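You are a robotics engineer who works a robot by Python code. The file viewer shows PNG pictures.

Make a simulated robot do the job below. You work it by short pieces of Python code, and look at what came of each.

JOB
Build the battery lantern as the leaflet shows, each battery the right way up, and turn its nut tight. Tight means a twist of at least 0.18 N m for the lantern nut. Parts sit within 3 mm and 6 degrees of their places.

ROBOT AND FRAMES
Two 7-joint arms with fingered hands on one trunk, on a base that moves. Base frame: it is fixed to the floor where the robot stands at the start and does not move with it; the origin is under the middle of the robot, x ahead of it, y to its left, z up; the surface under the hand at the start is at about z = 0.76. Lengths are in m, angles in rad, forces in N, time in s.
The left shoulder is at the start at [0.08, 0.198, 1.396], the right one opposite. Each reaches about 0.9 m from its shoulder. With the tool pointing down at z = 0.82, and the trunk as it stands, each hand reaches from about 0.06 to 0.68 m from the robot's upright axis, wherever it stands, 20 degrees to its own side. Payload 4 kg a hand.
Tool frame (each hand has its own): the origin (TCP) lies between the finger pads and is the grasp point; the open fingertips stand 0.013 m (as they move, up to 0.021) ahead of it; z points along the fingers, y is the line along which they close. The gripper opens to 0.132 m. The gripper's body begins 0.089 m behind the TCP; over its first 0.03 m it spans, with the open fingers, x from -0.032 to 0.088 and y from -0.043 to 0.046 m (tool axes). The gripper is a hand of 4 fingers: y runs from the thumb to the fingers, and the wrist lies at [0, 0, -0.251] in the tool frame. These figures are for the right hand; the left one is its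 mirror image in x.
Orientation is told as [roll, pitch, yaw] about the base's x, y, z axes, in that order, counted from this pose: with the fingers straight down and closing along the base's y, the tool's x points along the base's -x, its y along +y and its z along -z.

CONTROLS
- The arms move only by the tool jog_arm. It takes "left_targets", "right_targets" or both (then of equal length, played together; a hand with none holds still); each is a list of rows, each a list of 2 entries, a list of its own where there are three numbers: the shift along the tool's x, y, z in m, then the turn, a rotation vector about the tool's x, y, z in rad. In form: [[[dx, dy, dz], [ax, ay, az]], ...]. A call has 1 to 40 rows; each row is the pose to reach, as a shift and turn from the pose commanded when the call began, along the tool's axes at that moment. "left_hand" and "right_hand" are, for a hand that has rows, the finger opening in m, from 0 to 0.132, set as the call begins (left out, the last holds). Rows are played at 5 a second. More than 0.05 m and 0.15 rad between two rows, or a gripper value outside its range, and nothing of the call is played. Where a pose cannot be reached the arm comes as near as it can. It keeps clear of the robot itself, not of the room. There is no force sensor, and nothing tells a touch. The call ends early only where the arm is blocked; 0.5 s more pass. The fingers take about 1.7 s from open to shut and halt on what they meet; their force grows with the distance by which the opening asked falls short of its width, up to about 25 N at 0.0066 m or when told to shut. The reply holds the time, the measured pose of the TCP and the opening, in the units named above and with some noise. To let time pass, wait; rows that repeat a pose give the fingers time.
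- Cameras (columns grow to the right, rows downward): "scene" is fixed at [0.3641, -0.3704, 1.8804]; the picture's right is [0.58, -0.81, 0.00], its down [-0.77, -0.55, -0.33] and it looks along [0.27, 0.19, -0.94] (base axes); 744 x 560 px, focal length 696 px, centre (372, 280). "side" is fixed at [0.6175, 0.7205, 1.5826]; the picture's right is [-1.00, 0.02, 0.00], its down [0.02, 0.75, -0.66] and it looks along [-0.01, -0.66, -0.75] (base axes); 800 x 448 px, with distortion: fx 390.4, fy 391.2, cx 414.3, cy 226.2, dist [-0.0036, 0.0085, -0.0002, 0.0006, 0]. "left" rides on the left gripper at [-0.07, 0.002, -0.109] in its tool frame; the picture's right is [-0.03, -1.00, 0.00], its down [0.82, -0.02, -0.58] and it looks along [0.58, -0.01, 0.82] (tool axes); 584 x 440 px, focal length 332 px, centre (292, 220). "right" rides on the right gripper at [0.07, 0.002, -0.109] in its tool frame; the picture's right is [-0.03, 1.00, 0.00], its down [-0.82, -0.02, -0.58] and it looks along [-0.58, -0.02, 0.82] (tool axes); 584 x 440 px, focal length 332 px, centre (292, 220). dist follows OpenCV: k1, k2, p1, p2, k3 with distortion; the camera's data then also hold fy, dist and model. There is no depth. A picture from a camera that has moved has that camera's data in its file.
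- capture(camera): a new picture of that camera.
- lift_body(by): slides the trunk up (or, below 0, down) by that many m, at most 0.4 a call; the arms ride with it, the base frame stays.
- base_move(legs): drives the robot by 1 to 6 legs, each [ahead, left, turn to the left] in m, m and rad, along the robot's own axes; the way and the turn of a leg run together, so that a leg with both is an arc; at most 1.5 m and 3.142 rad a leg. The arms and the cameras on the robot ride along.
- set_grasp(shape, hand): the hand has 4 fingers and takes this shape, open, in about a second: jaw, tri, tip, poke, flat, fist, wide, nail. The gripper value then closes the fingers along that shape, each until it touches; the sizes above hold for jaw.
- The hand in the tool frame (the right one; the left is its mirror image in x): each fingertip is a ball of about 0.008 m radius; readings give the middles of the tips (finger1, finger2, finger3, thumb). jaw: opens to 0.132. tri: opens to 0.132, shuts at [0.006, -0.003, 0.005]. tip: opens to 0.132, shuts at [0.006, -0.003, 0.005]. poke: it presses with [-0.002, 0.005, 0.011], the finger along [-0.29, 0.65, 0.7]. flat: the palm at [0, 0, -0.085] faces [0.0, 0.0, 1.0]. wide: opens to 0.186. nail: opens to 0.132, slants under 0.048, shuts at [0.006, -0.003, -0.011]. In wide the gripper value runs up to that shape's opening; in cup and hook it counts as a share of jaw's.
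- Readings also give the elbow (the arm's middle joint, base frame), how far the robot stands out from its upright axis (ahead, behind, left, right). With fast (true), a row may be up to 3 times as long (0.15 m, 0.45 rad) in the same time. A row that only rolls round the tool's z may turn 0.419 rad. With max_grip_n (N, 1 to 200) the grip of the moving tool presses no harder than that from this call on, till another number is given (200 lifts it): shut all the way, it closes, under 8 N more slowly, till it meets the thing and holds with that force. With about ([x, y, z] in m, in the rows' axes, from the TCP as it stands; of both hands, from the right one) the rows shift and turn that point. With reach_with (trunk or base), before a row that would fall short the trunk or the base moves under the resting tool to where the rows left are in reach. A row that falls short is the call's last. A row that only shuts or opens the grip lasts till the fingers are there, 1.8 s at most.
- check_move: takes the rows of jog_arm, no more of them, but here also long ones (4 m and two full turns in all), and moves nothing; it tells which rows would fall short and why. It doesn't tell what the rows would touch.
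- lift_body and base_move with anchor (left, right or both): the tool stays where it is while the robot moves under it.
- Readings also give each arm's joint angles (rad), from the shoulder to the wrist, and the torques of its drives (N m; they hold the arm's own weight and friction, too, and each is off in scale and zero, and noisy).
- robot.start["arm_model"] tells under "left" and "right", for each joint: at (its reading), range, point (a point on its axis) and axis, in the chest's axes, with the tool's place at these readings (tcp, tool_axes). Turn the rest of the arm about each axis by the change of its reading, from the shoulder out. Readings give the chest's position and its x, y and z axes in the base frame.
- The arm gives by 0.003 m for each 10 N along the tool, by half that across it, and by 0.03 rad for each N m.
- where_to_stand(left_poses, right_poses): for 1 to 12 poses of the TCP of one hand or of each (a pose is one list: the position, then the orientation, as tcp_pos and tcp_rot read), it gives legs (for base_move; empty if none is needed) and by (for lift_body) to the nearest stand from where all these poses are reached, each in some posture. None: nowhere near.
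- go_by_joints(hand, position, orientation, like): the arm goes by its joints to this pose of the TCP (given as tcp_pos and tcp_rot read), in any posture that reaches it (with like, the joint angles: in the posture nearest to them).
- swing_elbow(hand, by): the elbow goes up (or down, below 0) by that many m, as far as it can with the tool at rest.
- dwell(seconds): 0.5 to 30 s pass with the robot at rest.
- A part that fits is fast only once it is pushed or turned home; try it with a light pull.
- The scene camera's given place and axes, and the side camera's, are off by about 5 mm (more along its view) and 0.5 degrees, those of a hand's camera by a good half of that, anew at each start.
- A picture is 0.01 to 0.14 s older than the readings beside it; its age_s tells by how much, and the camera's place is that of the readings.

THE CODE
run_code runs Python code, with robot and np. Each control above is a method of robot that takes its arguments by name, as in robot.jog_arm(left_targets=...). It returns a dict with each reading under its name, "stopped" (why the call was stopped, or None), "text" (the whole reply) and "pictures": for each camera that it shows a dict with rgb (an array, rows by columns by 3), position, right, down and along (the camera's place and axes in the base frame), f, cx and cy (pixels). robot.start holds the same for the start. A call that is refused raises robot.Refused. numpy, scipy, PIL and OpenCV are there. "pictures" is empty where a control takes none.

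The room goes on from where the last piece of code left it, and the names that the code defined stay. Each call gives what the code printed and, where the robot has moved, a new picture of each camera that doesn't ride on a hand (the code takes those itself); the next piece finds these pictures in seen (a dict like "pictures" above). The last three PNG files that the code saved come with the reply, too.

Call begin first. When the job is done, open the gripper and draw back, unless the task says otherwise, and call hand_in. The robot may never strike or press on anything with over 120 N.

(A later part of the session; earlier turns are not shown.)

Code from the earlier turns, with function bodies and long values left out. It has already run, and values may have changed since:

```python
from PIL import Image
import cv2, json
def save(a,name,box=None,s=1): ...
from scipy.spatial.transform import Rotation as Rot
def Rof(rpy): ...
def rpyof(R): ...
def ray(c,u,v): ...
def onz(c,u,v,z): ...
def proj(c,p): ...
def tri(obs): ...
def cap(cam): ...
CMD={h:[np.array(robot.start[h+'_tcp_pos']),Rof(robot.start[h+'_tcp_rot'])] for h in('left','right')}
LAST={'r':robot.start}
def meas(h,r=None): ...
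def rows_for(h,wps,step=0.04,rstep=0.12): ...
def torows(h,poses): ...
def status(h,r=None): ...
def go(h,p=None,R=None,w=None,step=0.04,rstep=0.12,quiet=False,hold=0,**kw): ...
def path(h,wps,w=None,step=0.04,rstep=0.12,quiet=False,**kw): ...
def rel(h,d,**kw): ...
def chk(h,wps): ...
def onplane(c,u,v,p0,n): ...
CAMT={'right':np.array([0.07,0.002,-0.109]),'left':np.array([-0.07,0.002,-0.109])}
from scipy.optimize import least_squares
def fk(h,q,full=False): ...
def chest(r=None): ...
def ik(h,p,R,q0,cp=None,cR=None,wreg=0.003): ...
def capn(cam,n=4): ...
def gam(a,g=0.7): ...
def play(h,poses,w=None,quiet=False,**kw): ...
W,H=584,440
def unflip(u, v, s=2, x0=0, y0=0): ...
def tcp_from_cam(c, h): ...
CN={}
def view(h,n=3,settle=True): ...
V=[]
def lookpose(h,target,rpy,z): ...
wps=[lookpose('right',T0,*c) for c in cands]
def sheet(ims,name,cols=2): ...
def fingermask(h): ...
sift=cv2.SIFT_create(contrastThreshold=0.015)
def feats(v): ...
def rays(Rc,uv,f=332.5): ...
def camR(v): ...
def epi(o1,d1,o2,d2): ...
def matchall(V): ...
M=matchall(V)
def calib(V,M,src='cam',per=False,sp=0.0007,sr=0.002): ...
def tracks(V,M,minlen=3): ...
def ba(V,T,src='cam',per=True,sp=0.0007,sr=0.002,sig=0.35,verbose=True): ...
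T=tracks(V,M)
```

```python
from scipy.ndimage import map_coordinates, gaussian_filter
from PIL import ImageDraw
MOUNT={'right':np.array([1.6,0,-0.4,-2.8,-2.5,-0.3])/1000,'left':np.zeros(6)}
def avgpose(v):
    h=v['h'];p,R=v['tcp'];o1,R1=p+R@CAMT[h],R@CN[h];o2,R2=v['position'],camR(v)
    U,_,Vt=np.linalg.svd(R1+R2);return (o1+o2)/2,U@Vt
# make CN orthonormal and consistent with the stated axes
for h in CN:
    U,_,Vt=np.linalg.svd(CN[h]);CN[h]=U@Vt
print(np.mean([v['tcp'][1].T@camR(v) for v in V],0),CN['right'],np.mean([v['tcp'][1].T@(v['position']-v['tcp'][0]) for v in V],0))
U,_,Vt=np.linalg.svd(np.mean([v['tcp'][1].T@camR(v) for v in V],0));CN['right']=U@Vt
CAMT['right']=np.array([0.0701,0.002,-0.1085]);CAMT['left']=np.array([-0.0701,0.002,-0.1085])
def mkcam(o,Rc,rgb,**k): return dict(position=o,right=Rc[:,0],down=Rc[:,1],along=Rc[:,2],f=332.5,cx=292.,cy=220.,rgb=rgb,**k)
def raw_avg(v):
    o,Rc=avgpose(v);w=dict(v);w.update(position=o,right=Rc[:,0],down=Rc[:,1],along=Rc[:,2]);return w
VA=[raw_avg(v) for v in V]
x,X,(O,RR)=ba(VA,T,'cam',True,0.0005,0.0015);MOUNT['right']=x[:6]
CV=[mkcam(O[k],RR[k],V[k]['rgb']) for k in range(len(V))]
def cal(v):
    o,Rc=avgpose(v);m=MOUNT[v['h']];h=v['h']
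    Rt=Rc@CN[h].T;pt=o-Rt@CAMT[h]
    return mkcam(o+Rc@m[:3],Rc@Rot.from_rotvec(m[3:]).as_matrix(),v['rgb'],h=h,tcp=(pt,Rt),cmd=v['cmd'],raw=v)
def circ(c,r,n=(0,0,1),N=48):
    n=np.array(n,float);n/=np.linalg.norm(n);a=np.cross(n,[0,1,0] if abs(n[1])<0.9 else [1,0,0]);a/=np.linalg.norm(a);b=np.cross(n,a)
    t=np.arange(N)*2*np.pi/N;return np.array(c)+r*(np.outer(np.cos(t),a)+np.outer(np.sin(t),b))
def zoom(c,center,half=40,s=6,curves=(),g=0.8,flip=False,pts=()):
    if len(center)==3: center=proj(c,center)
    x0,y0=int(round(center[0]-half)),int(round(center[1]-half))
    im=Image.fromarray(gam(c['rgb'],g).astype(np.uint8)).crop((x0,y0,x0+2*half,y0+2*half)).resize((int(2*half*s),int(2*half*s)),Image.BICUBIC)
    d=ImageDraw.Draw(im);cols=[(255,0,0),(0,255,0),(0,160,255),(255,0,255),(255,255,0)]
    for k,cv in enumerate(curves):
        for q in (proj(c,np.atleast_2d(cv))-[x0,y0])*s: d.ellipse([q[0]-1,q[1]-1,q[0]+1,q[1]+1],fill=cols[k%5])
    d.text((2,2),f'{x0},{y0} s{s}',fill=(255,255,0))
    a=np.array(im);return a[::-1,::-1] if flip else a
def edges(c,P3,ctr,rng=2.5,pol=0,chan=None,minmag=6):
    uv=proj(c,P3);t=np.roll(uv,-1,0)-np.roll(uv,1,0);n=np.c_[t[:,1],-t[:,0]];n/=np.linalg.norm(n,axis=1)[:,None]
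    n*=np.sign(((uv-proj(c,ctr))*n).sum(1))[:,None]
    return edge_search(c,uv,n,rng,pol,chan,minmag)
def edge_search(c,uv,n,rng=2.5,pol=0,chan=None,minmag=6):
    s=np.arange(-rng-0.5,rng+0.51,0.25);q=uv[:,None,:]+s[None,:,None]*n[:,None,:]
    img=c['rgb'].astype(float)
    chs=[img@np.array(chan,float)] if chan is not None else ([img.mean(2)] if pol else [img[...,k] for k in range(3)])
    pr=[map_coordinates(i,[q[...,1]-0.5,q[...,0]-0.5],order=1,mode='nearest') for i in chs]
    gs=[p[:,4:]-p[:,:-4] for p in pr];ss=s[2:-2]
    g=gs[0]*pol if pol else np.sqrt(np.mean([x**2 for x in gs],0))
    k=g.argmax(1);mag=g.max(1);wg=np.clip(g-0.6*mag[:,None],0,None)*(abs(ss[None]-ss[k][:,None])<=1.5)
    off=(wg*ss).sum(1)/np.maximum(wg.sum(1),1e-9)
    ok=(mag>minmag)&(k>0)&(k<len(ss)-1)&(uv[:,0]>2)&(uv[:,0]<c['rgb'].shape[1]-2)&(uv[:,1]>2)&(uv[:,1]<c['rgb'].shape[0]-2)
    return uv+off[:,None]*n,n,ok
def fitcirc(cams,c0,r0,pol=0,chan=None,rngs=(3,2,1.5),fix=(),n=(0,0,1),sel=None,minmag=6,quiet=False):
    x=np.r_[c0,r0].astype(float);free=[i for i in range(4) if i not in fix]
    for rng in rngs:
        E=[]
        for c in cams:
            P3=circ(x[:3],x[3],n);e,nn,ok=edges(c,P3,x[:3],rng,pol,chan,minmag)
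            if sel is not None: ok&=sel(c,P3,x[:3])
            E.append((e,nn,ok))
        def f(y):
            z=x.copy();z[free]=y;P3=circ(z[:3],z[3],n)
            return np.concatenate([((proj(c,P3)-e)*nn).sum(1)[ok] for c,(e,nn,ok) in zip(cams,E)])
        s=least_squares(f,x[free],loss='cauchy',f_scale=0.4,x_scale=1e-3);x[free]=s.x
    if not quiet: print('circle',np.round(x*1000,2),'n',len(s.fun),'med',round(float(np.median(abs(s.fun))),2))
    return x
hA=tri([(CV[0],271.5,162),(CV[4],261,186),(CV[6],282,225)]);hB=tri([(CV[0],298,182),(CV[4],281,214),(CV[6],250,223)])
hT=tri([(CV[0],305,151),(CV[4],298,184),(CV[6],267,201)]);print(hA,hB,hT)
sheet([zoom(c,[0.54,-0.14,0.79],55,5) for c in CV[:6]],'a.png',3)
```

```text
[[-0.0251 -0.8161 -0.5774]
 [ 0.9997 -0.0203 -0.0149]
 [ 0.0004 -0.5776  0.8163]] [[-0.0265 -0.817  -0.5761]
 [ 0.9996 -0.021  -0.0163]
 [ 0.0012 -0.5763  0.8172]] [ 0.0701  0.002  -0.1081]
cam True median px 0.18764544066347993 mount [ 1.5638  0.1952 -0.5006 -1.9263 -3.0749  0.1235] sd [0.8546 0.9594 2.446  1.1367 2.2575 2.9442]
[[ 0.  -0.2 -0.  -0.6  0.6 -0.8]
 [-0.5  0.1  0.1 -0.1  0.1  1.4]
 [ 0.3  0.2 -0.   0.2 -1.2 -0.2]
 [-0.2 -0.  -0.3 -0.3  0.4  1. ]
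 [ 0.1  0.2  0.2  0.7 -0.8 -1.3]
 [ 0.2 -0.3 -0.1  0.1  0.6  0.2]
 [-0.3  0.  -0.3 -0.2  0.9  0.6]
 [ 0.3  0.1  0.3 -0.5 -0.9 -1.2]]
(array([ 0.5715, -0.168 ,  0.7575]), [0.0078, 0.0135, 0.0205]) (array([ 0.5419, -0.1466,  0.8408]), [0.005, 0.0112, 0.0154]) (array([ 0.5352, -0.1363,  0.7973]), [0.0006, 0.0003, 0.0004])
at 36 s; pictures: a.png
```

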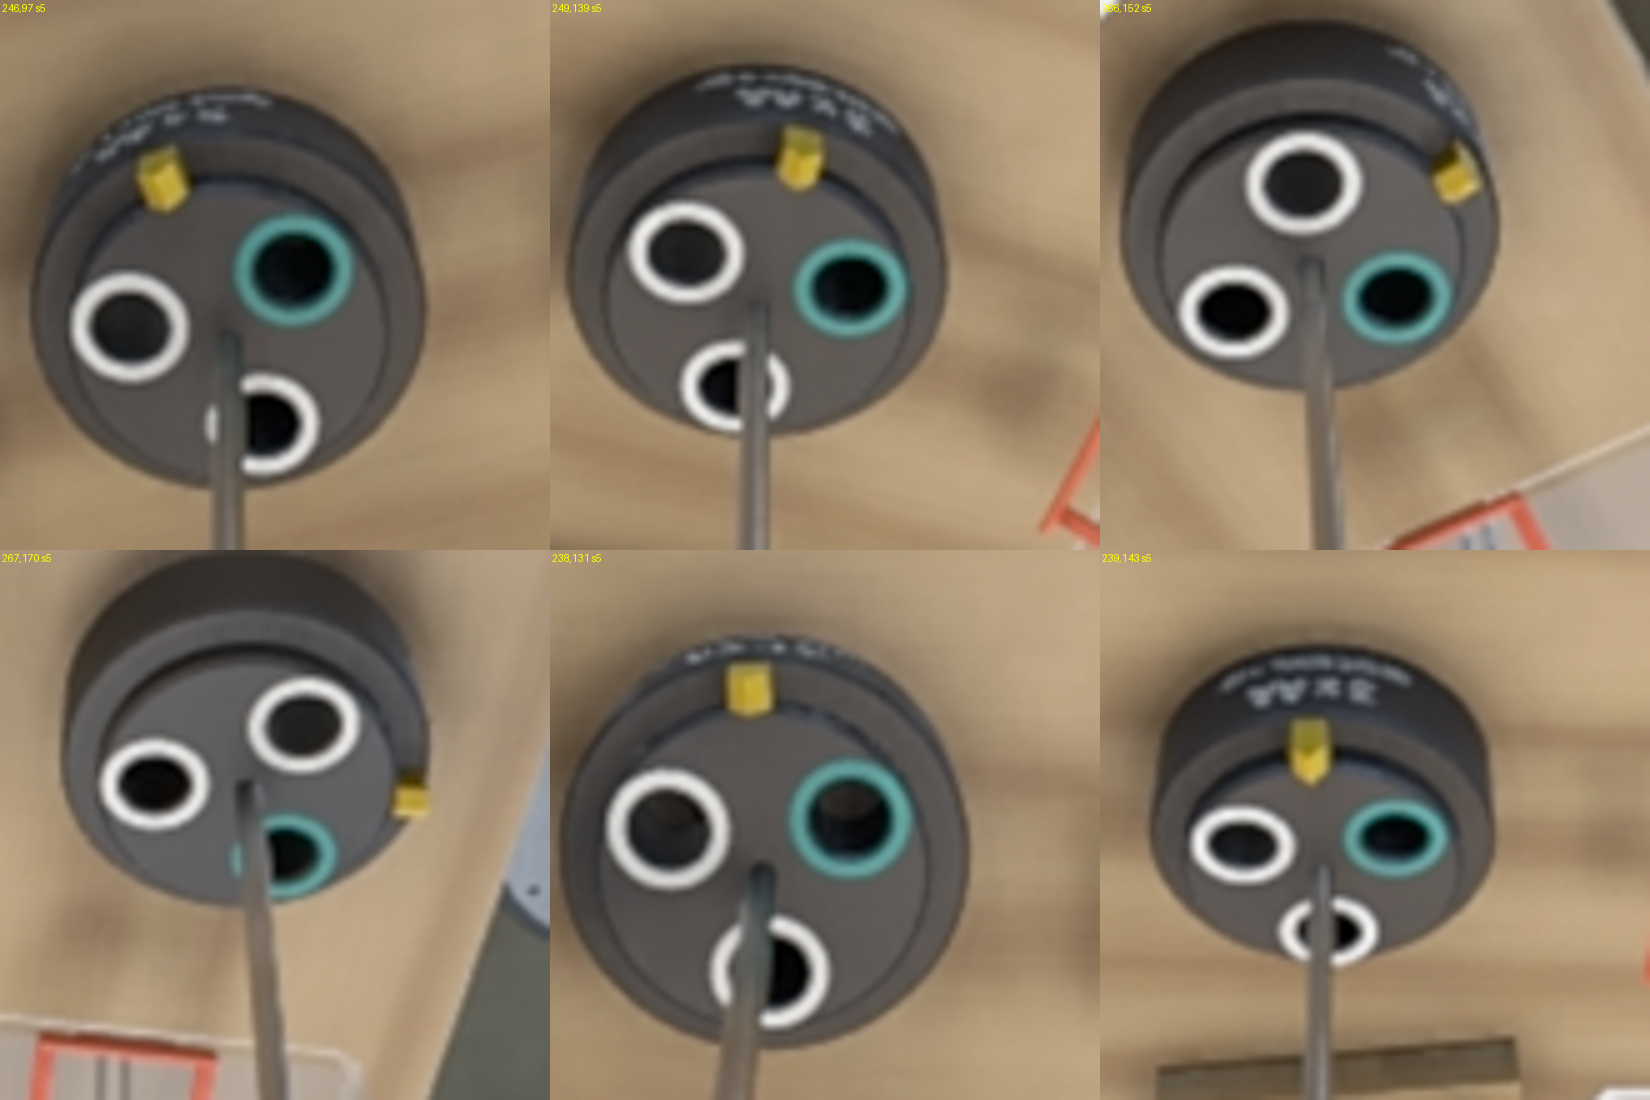

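```python
z=0.7973
G={}
for n,(u,v),ch in[('A',(271.5,162),None),('B',(298,182),None),('T',(305,151),(0,1,0))]:
    p=onz(CV[0],u,v,z);print(n)
    a=fitcirc(CV,p,0.008,1,ch,rngs=(2,1.5,1.5));b=fitcirc(CV,a[:3],0.0115,-1,ch,rngs=(1.5,1.5));G[n]=(a[:3]+b[:3])/2
ctr=np.mean([G[k] for k in 'ABT'],0);print('ctr',ctr,[np.linalg.norm(G[k]-ctr) for k in 'ABT'],[np.degrees(np.arctan2(*(G[k]-ctr)[1::-1])) for k in 'ABT'])
rt=tri([(CV[0],291.5,250),(CV[1],874-584,296),(CV[2],314,741-440),(CV[4],273,259),(CV[6],257,753-440)]);print('rodtop',rt)
bt=[]
for uv0,uv4 in[((353.5,253.5),(317,311)),((325.5,263),(285,314)),((298.5,271),(253,317))]:
    p,res=tri([(CV[0],*uv0),(CV[4],*uv4)]);print(p,res);bt.append(p)
p,res=tri([(CV[0],222,188),(CV[4],198,202),(CV[3],901-584,573-440)]);print(p,res)
dc=fitcirc(CV[1:6],p,0.022,0)
sheet([zoom(c,bt[1],60,4.5,[circ(b,0.007) for b in bt]) for c in CV[:6]],'a.png',3)
sheet([zoom(c,rt[0],25,10,[circ(rt[0],0.003,N=12)]) for c in CV[:8]],'b.png',4)
```

```text
A
circle [ 547.76 -169.91  796.53    8.32] n 373 med 0.08
circle [ 547.75 -169.97  796.5    11.92] n 378 med 0.08
B
circle [ 571.14 -143.26  796.58    8.23] n 353 med 0.12
circle [ 571.17 -143.28  796.53   11.9 ] n 363 med 0.09
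T
circle [ 536.36 -136.28  796.45    8.25] n 370 med 0.12
circle [ 536.29 -136.25  796.58   11.74] n 377 med 0.11
ctr [ 0.5517 -0.1498  0.7965] [np.float64(0.020508209924245686), np.float64(0.020486454661587668), np.float64(0.02053345030515746)] [np.float64(-101.22500148267156), np.float64(18.65838407205607), np.float64(138.6641257827934)]
rodtop (array([ 0.5521, -0.1493,  0.9281]), [0.0009, 0.0005, 0.0001, 0.0001, 0.0006])
[ 0.663  -0.0796  0.8093] [0.0003, 0.0003]
[ 0.6722 -0.113   0.8148] [0.0004, 0.0004]
[ 0.6876 -0.1453  0.8115] [0.0007, 0.0007]
[ 0.5881 -0.2316  0.7749] [0.0003, 0.0004, 0.0]
circle [ 588.19 -231.18  776.16   23.35] n 240 med 0.12
at 36 s; pictures: a.png, b.png
```

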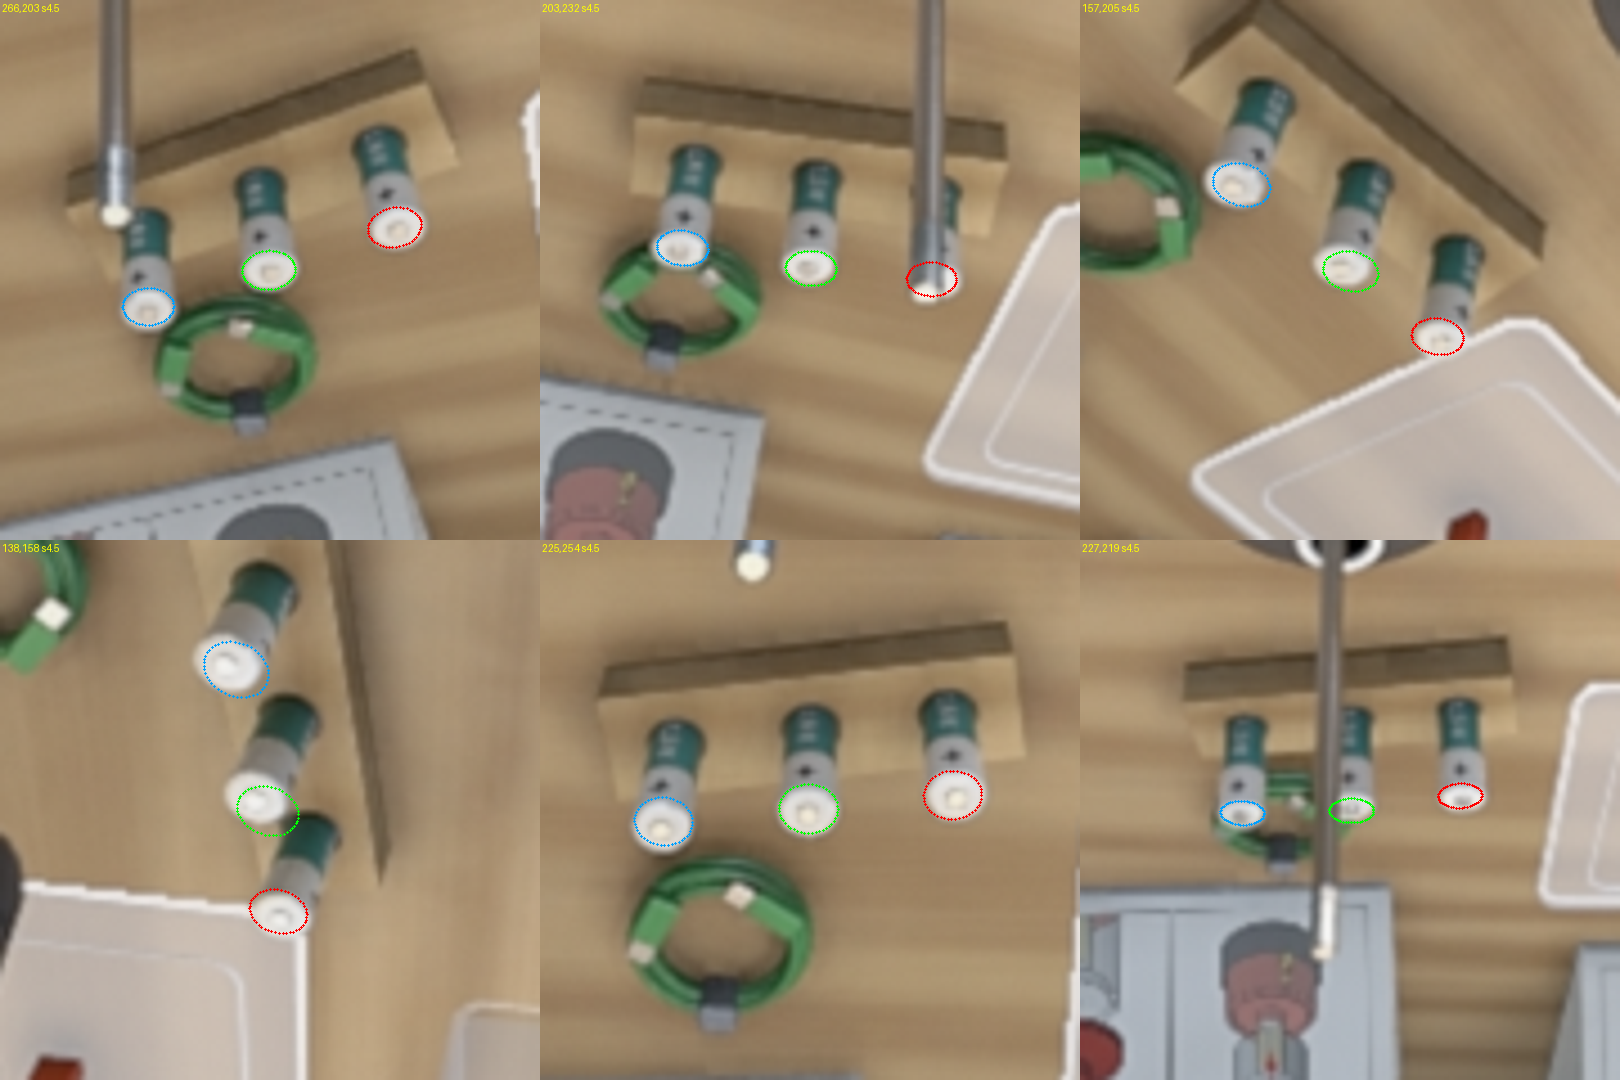

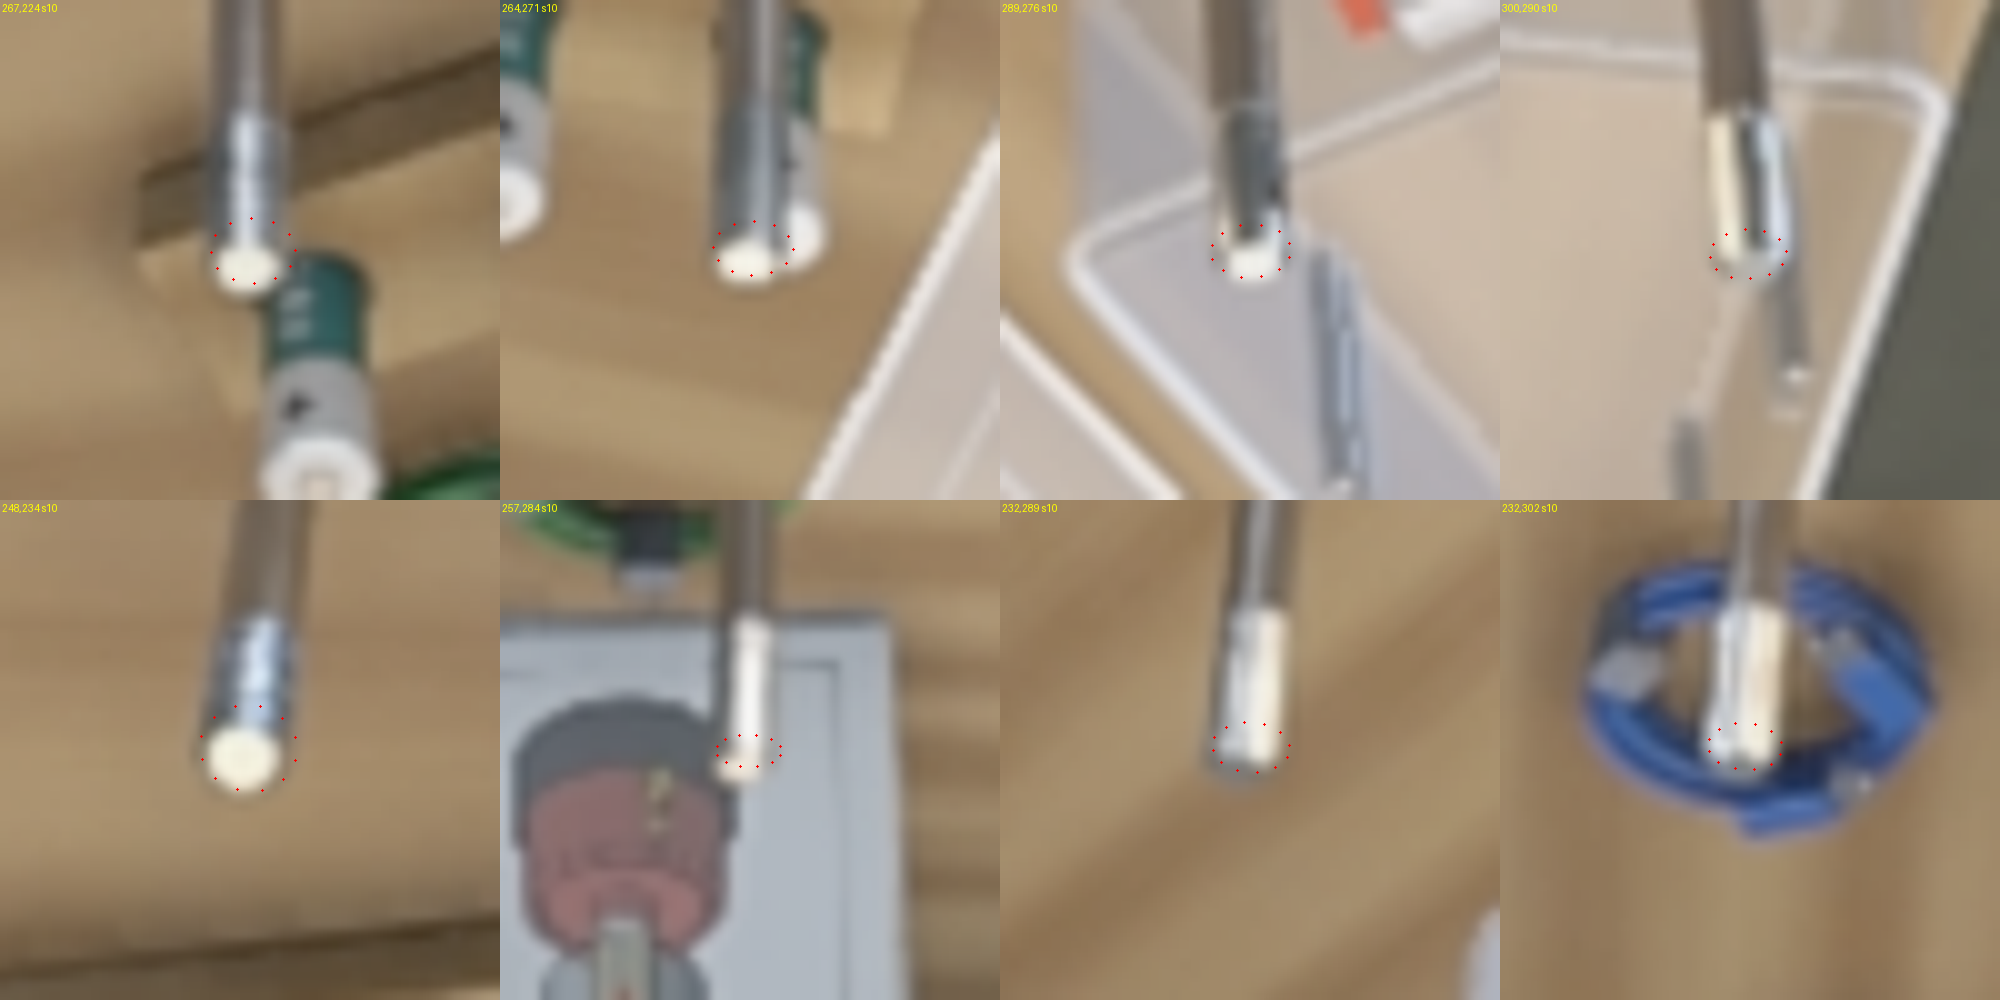

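```python
go('right',[0.44,-0.2,1.02],Rof([0,0,0.0]))
def grip(h,w,n=1,**kw):
    r=play(h,[tuple(CMD[h])]*n,w,True,**kw);print(h,'w',r[h+'_width'],np.array(r[h+'_fingertips']).round(4).tolist());return r
def shape(h,s):
    r=robot.set_grasp(shape=s,hand=h);LAST['r']=r;print(h,s,r[h+'_width'],r[h+'_fingertips']);return r
ims=[]
for s in('tip','tri','jaw'):
    shape('right',s)
    for w in(0.04,0.014):
        grip('right',w,2);ims.append(gam(cap('right')['rgb'],0.6))
sheet(ims,'a.png',2)
```

```text
right t 38.8 pos [ 0.44   -0.2004  1.0194] rot [ 0.    -0.009 -0.002] w 0.1317 err mm [ 0.  -0.4 -0.6] rerr [-0.    -0.009 -0.002] stop None
right tip 0.1317 [[0.018, 0.0739, 0.0055], [-0.0179, 0.0745, 0.0053], [-0.0182, -0.0741, 0.0052], [0.0176, -0.0732, 0.0046]]
right w 0.04 [[0.018, 0.0274, 0.0052], [-0.0177, 0.0272, 0.005], [-0.018, -0.0263, 0.005], [0.0178, -0.0287, 0.0054]]
right w 0.013 [[0.0182, 0.0122, 0.0035], [-0.0181, 0.0118, 0.004], [-0.0181, -0.0128, 0.0054], [0.0184, -0.0131, 0.0043]]
right tri 0.1223 [[0.0178, 0.0735, 0.0061], [-0.0178, 0.0722, 0.006], [-0.018, -0.0724, 0.0061], [0.0181, -0.0731, 0.0051]]
right w 0.0389 [[0.0186, 0.0286, 0.0053], [-0.0176, 0.0275, 0.0064], [-0.0181, -0.0282, 0.0041], [0.0175, -0.0281, 0.0053]]
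right w 0.0144 [[0.0179, 0.0148, 0.0044], [-0.0183, 0.0134, 0.005], [-0.0174, -0.0153, 0.0049], [0.0184, -0.0152, 0.0048]]
right jaw 0.1231 [[0.0175, 0.0732, 0.0056], [-0.0182, 0.0724, 0.0058], [-0.0183, -0.0729, 0.0058], [0.0183, -0.0733, 0.0057]]
right w 0.0384 [[0.0178, 0.0282, 0.0051], [-0.018, 0.0278, 0.0053], [-0.018, -0.0272, 0.0049], [0.0176, -0.0281, 0.0055]]
right w 0.0146 [[0.0177, 0.0144, 0.0053], [-0.0178, 0.0137, 0.0052], [-0.0186, -0.0137, 0.0054], [0.0188, -0.0146, 0.0052]]
at 53 s; pictures: scene, side, a.png
```

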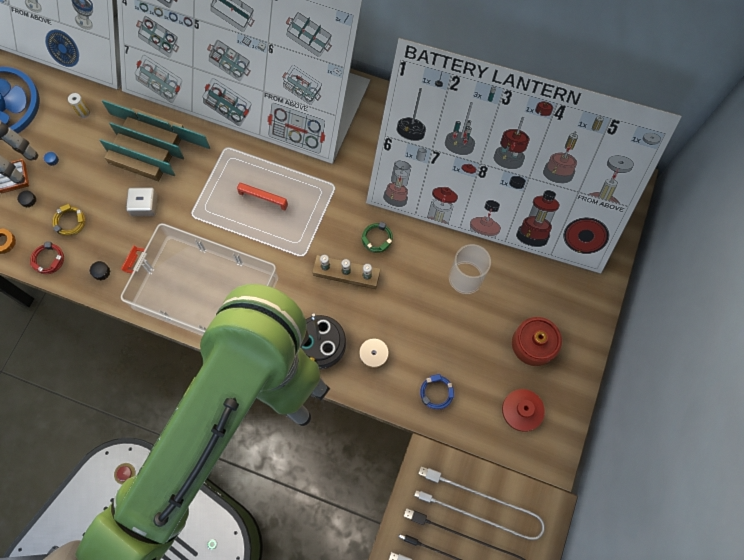

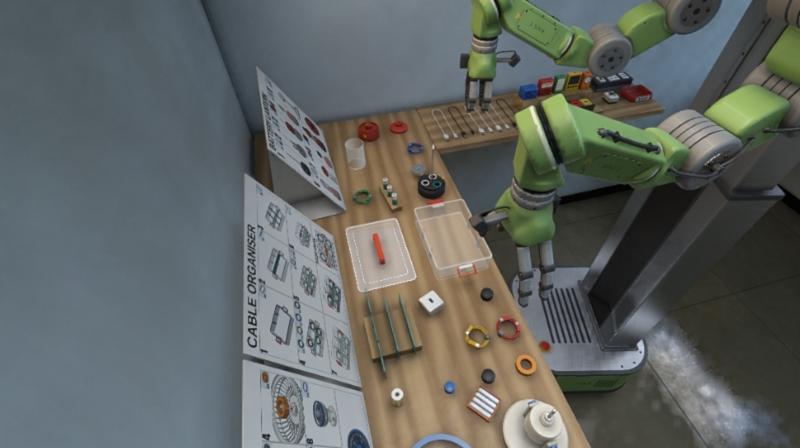

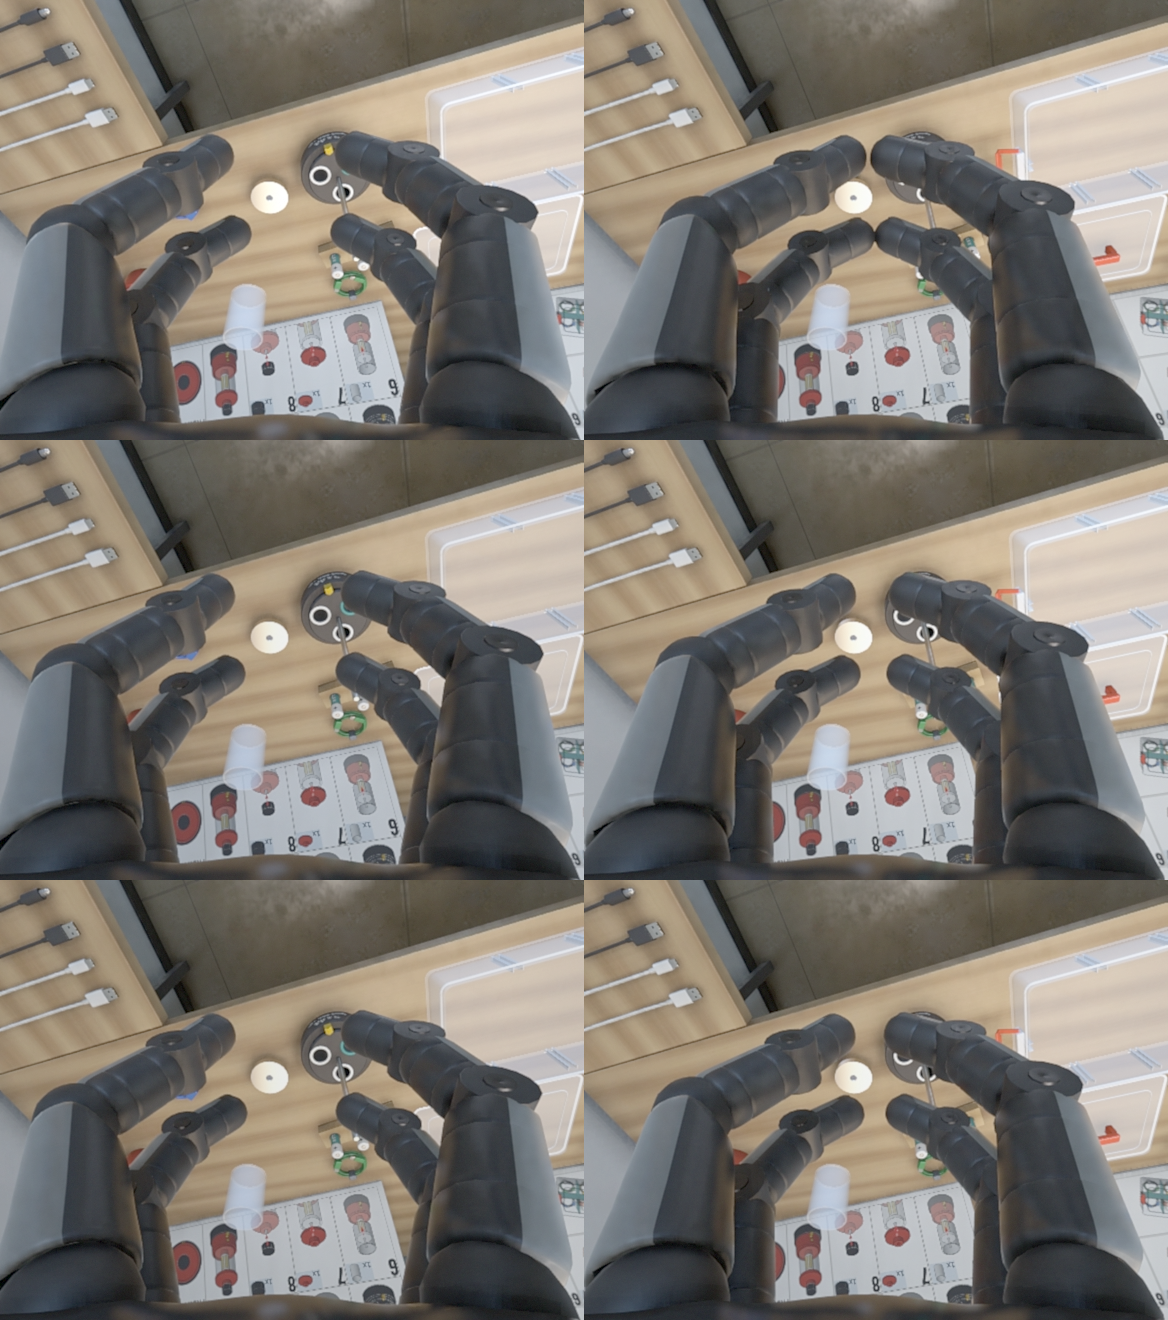

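```python
grip('right',0.132)
T1=[0.47,0.36,0.77]
wl=[lookpose('left',T1,rpy,z) for rpy,z in[([0,0,0.3],0.97),([0,0,1.1],0.97),([0,0,1.9],0.97),([0,0,2.7],0.97),([0,0,3.5],0.97)]]
for w in wl: print(w[0])
r=chk('left',wl)
```

```text
right w 0.1319 [[0.0174, 0.0737, 0.0051], [-0.0182, 0.0749, 0.0045], [-0.0178, -0.0747, 0.0045], [0.0184, -0.0736, 0.0049]]
[0.6103 0.4072 0.97  ]
[0.5339 0.4936 0.97  ]
[0.4187 0.4989 0.97  ]
[0.3346 0.42   0.97  ]
[0.3326 0.3047 0.97  ]
left hand would fall short: row 5 (row 5: the arm would meet the robot's body; short by 0.06 m and 2.862 rad; another posture of the arm reaches the last pose; with reach_with the robot looks for a place from which the rows are in reach)
left fingertips at the last pose, as now bent (base frame): [[0.341, 0.229, 0.965], [0.374, 0.242, 0.965], [0.322, 0.381, 0.965], [0.289, 0.368, 0.965]]
at 55 s; pictures: scene, side
```

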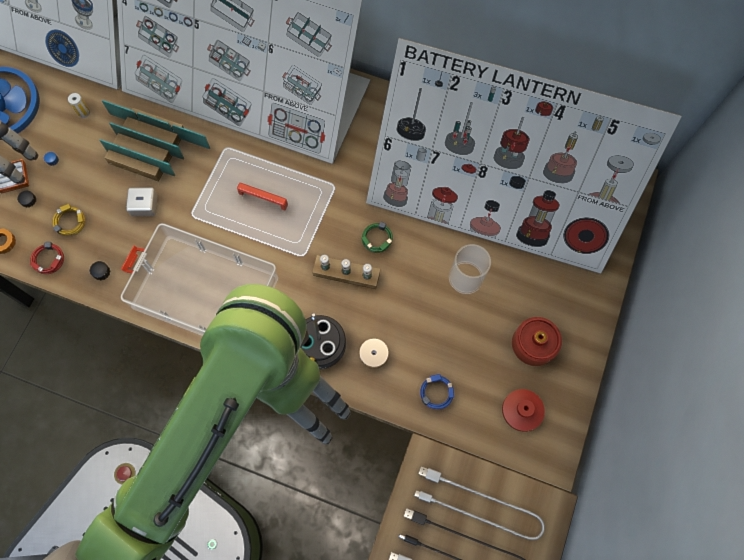

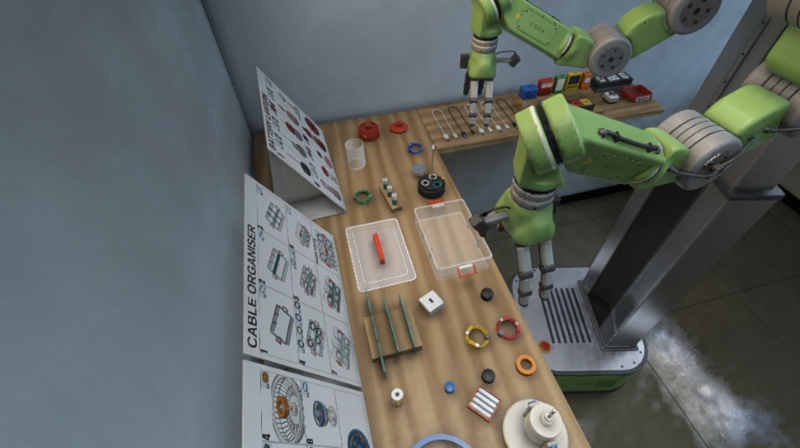

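```python
def play(h,poses,w=None,quiet=False,**kw):
    poses=list(poses);first=True
    while poses:
        n=0
        while n<min(40,len(poses)) and Rot.from_matrix(CMD[h][1].T@poses[n][1]).magnitude()<2.6: n+=1
        ch,poses=poses[:n],poses[n:]
        a={h+'_targets':torows(h,ch)}
        if w is not None and first: a[h+'_hand']=float(w)
        first=False
        r=robot.jog_arm(**a,**kw); LAST['r']=r
        CMD[h]=[ch[-1][0].copy(),ch[-1][1].copy()]
        std=('left_','right_','t:','trunk travel','robot x','stands out','chest ','left joints allow','right joints allow')
        ex=[l for l in r['text'].split('\n') if not l.startswith(std)]
        if ex: print('NOTE',ex)
        if r['stopped'] or any('out of reach' in l for l in ex):
            print('STOPPED',r['stopped']); status(h); CMD[h]=list(meas(h,r)); raise RuntimeError('move ended short')
    if not quiet: status(h)
    return r
V0=V;V=[]
wl=[lookpose('left',T1,rpy,z) for rpy,z in[([0,0,0.3],1.0),([0,0,1.1],1.0),([0,0,1.9],1.0),([0,0,2.7],1.0),([0,0,3.4],0.97),([0,0,4.1],0.95),([0,0.25,3.4],0.95)]]
for w in wl:
    go('left',*w);view('left')
VL=V
sheet([v['rgb'] for v in V[:4]],'a.png');sheet([v['rgb'] for v in V[4:]],'b.png')
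```

```text
left t 57.0 pos [0.6303 0.412  0.9981] rot [-0.001  0.001  0.303] w 0.1319 err mm [-0.2 -2.  -1.9] rerr [-0.001  0.001  0.003] stop None
left t 59.6 pos [0.5434 0.5143 0.9994] rot [0.    0.001 1.1  ] w 0.1319 err mm [ 0.3  1.6 -0.6] rerr [-0.001  0.     0.   ] stop None
left t 61.9 pos [0.4104 0.5189 1.0007] rot [-0.007  0.002  1.907] w 0.1319 err mm [-0.9  0.1  0.7] rerr [ 0.    -0.007  0.007] stop None
left t 64.8 pos [0.3122 0.4287 1.0011] rot [-0.003 -0.001  2.698] w 0.1319 err mm [-3.   0.1  1.1] rerr [ 0.003 -0.    -0.002] stop None
left t 67.2 pos [0.3247 0.319  0.97  ] rot [-0.001 -0.002 -2.886] w 0.1319 err mm [-3.1  0.3  0. ] rerr [ 0.     0.002 -0.003] stop None
left t 69.3 pos [0.3926 0.2501 0.9503] rot [-0.005 -0.001 -2.184] w 0.1319 err mm [-3.1  1.5  0.3] rerr [ 0.002  0.005 -0.001] stop None
NOTE ["left hand out of reach, approached as far as the arm can: row 6 (row 6: the arm would meet the robot's body; short by 0.013 m and 0.07 rad)"]
STOPPED None
left t 71.9 pos [0.2896 0.2898 0.9496] rot [ 0.018  0.195 -2.72 ] w 0.1319 err mm [ 31.  -10.   -0.4] rerr [-0.035  0.046  0.159] stop None
Traceback (most recent call last):
  File "code20", line 23, in <module>
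    go('left',*w);view('left')
    ~~^^^^^^^^^^^
  File "code3", line 40, in go
    return play(h,ps,w,quiet,**kw)
  File "code20", line 17, in play
    print('STOPPED',r['stopped']); status(h); CMD[h]=list(meas(h,r)); raise RuntimeError('move ended short')
                                                                      ^^^^^^^^^^^^^^^^^^^^^^^^^^^^^^^^^^^^^^
RuntimeError: move ended short
at 72 s; pictures: scene, side
```

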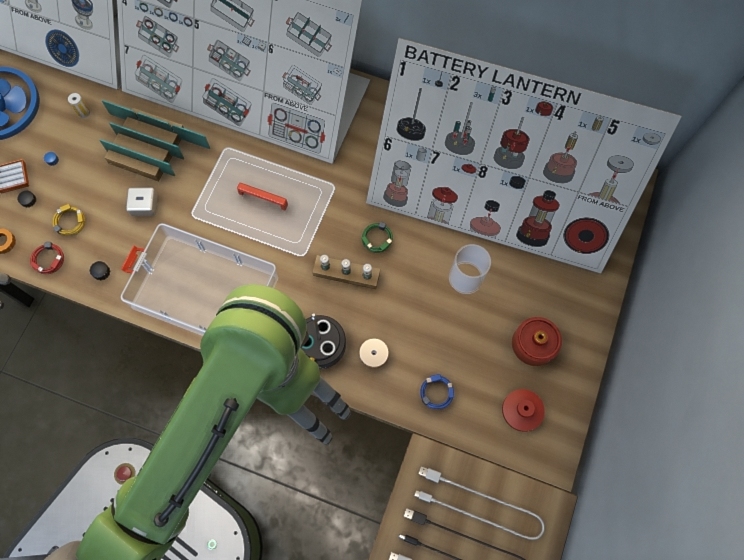

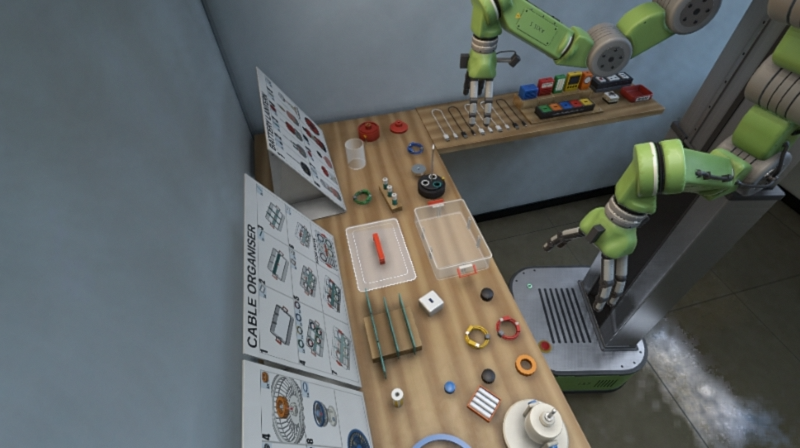

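```python
VL=V
sheet([v['rgb'] for v in V[:6]],'a.png')
save(seen['side']['rgb'],'b.png',(520,120,720,330),5)
c=cap('right');save(c['rgb'],'c.png')
print(LAST['r']['text'])
```

```text
t: 71.9
left_tcp_pos: [0.2896, 0.2898, 0.9496]
left_tcp_rot: [0.018, 0.195, -2.72]
left_width: 0.1319
left_shape: jaw
left_fingertips: [[-0.0178, 0.0742, 0.0053], [0.0178, 0.0738, 0.0047], [0.0182, -0.0742, 0.0052], [-0.0179, -0.0744, 0.0053]]
left_joint angles: [0.436, -0.506, 0.113, 2.396, 2.339, 2.274, 0.738]
left_joint torques: [-0.02, 0.69, 4.51, 5.25, 0.06, -0.1, -0.08]
left_elbow: [-0.0244, 0.1496, 1.1034]
left hand out of reach, approached as far as the arm can: row 6 (row 6: the arm would meet the robot's body; short by 0.013 m and 0.07 rad)
right_tcp_pos: [0.44, -0.1999, 1.0194]
right_tcp_rot: [0.0, -0.009, -0.004]
right_width: 0.1319
right_shape: jaw
right_fingertips: [[0.0174, 0.0737, 0.0051], [-0.0182, 0.0749, 0.0045], [-0.0178, -0.0747, 0.0045], [0.0184, -0.0736, 0.0049]]
right_joint angles: [0.005, -0.421, 1.143, 1.328, 1.913, 2.791, 0.342]
right_joint torques: [1.56, 5.32, 8.65, 9.18, -0.11, 0.02, -0.11]
right_elbow: [0.1477, -0.1975, 1.1598]
left joints allow a turn about the tool's z of: [1.396, -2.269]
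trunk travel left (down, up): [-0.827, 0.013]
robot x, y, heading: [-0.0021, -0.0016, -0.001]
stands out: [0.494, 0.275, 0.377, 0.283]
chest position: [0.0015, 0.0001, 1.4175]
chest axes: [[1.0, 0.0, -0.0007], [0.0, 1.0, 0.0], [0.0007, 0.0, 1.0]]
at 72 s; pictures: a.png, b.png, c.png
```

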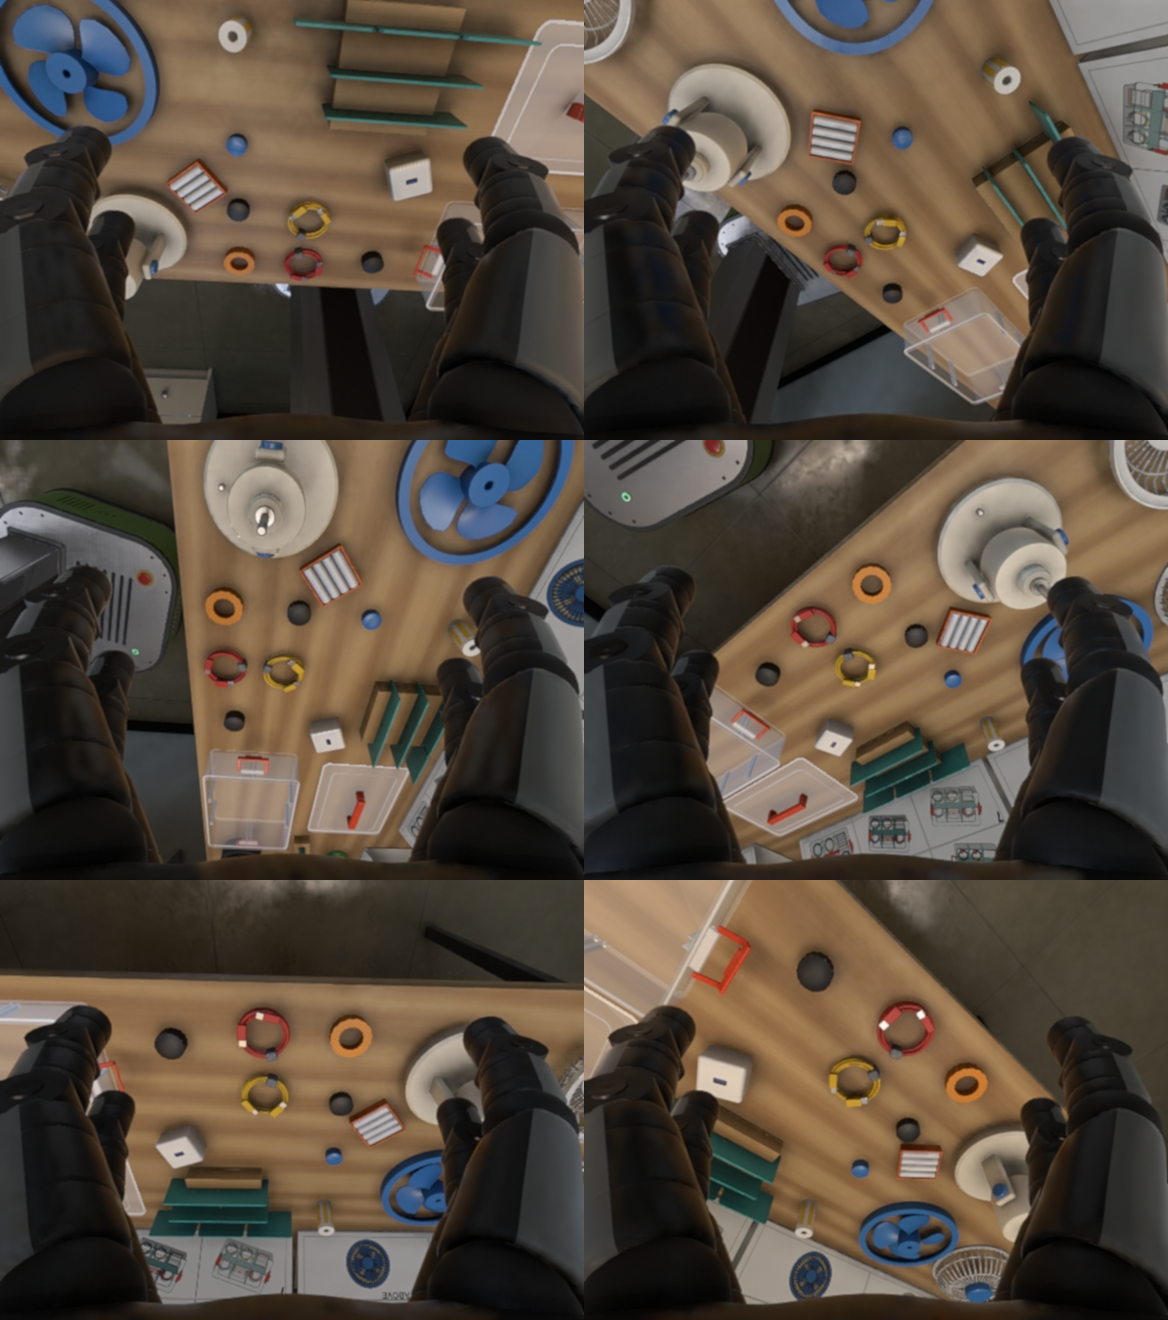

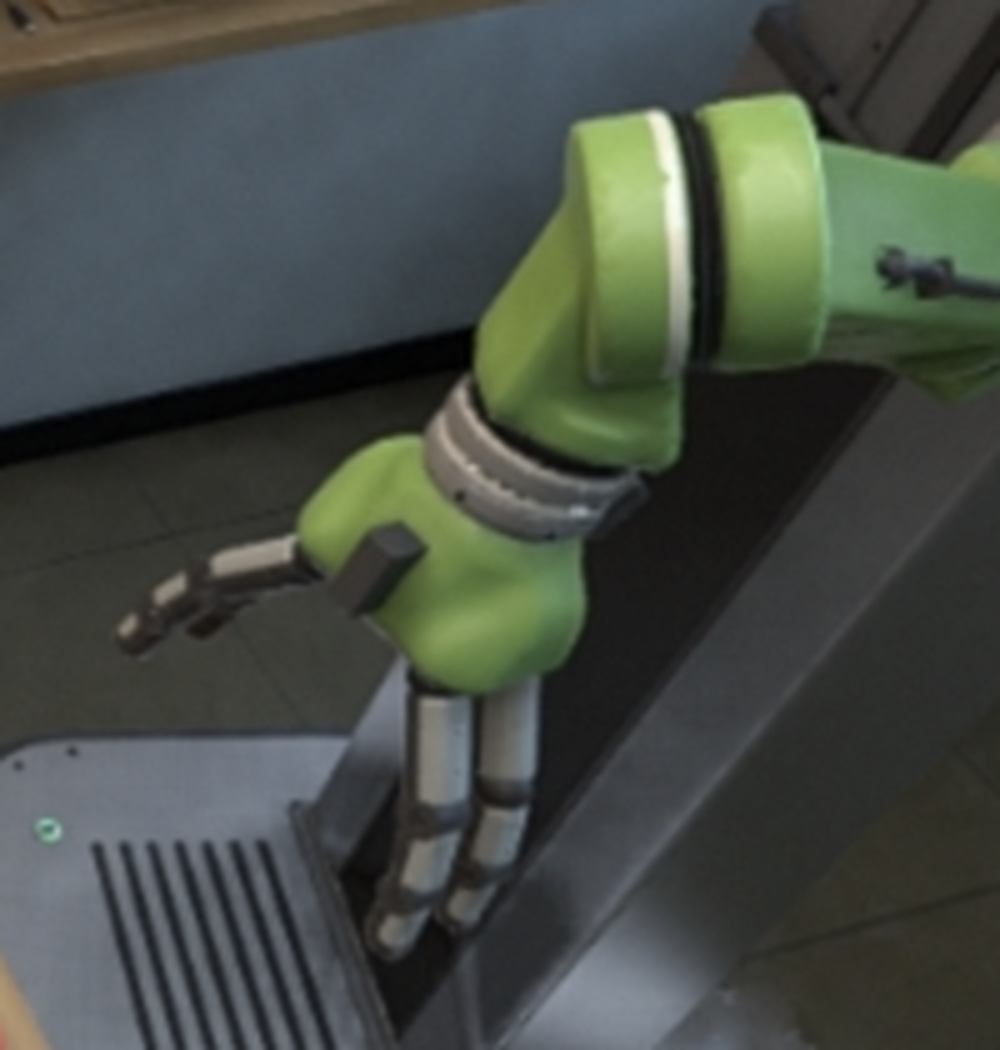

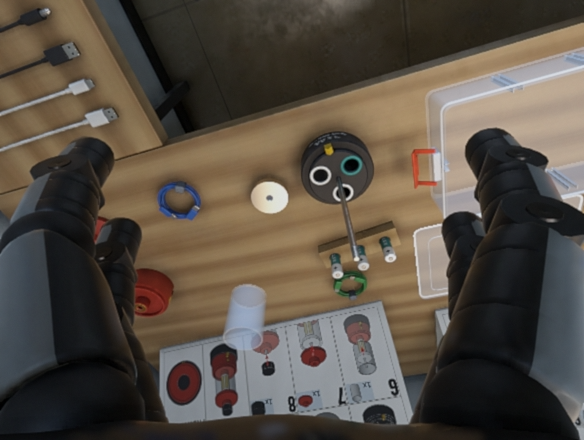

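```python
U,_,Vt=np.linalg.svd(np.mean([v['tcp'][1].T@camR(v) for v in VL],0));CN['left']=U@Vt;print(CN['left'],np.mean([v['tcp'][1].T@(v['position']-v['tcp'][0]) for v in VL],0))
ML=matchall(VL);TL=tracks(VL,ML,2);print(len(TL))
x,X,(O,RR)=ba([raw_avg(v) for v in VL],TL,'cam',True,0.0005,0.0015);MOUNT['left']=x[:6]
CL=[mkcam(O[k],RR[k],VL[k]['rgb']) for k in range(len(VL))]
nA,res=tri([(CL[0],372,263),(CL[2],234,721-440),(CL[4],171,1045-880),(CL[5],815-584,973-880)]);print(nA,res)
nB,res=tri([(CL[0],238,211),(CL[2],299,612-440),(CL[4],341,1105-880),(CL[5],908-584,1131-880)]);print(nB,res)
led,res=tri([(CL[0],232.5,37),(CL[1],1007-584,80),(CL[4],327,1231-880)]);print(led,res)
sheet([zoom(CL[k],p,25,8,g=0.5) for p in(nA,nB,led) for k in(0,1,4,5)],'a.png',4)
```

```text
[[-0.0267  0.816   0.5774]
 [-0.9996 -0.022  -0.0152]
 [ 0.0003 -0.5776  0.8163]] [-0.0696  0.0012 -0.1078]
184
cam True median px 0.15252691394959556 mount [ 0.8747 -2.1981 -1.5151  0.6822  4.6509  4.9348] sd [1.2895 2.5156 2.7713 1.1294 3.1923 4.4316]
[[ 0.3  0.   0.1 -0.4 -0.8 -0.7]
 [-0.2  0.1 -0.2  1.2  0.7 -0.3]
 [-0.   0.2  0.  -0.9 -0.2 -0.1]
 [ 0.5 -0.5 -0.3  0.3 -0.1 -0.4]
 [-0.2 -0.1  0.3  0.2 -0.5  0.4]
 [-0.4  0.2  0.   0.3  0.6  1.1]]
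[0.4347 0.2239 0.7623] [0.0005, 0.0017, 0.0013, 0.0008]
[0.4601 0.4223 0.7608] [0.0007, 0.0015, 0.0013, 0.0005]
[0.651  0.4674 0.7983] [0.0001, 0.0001, 0.0001]
at 72 s; pictures: a.png
```

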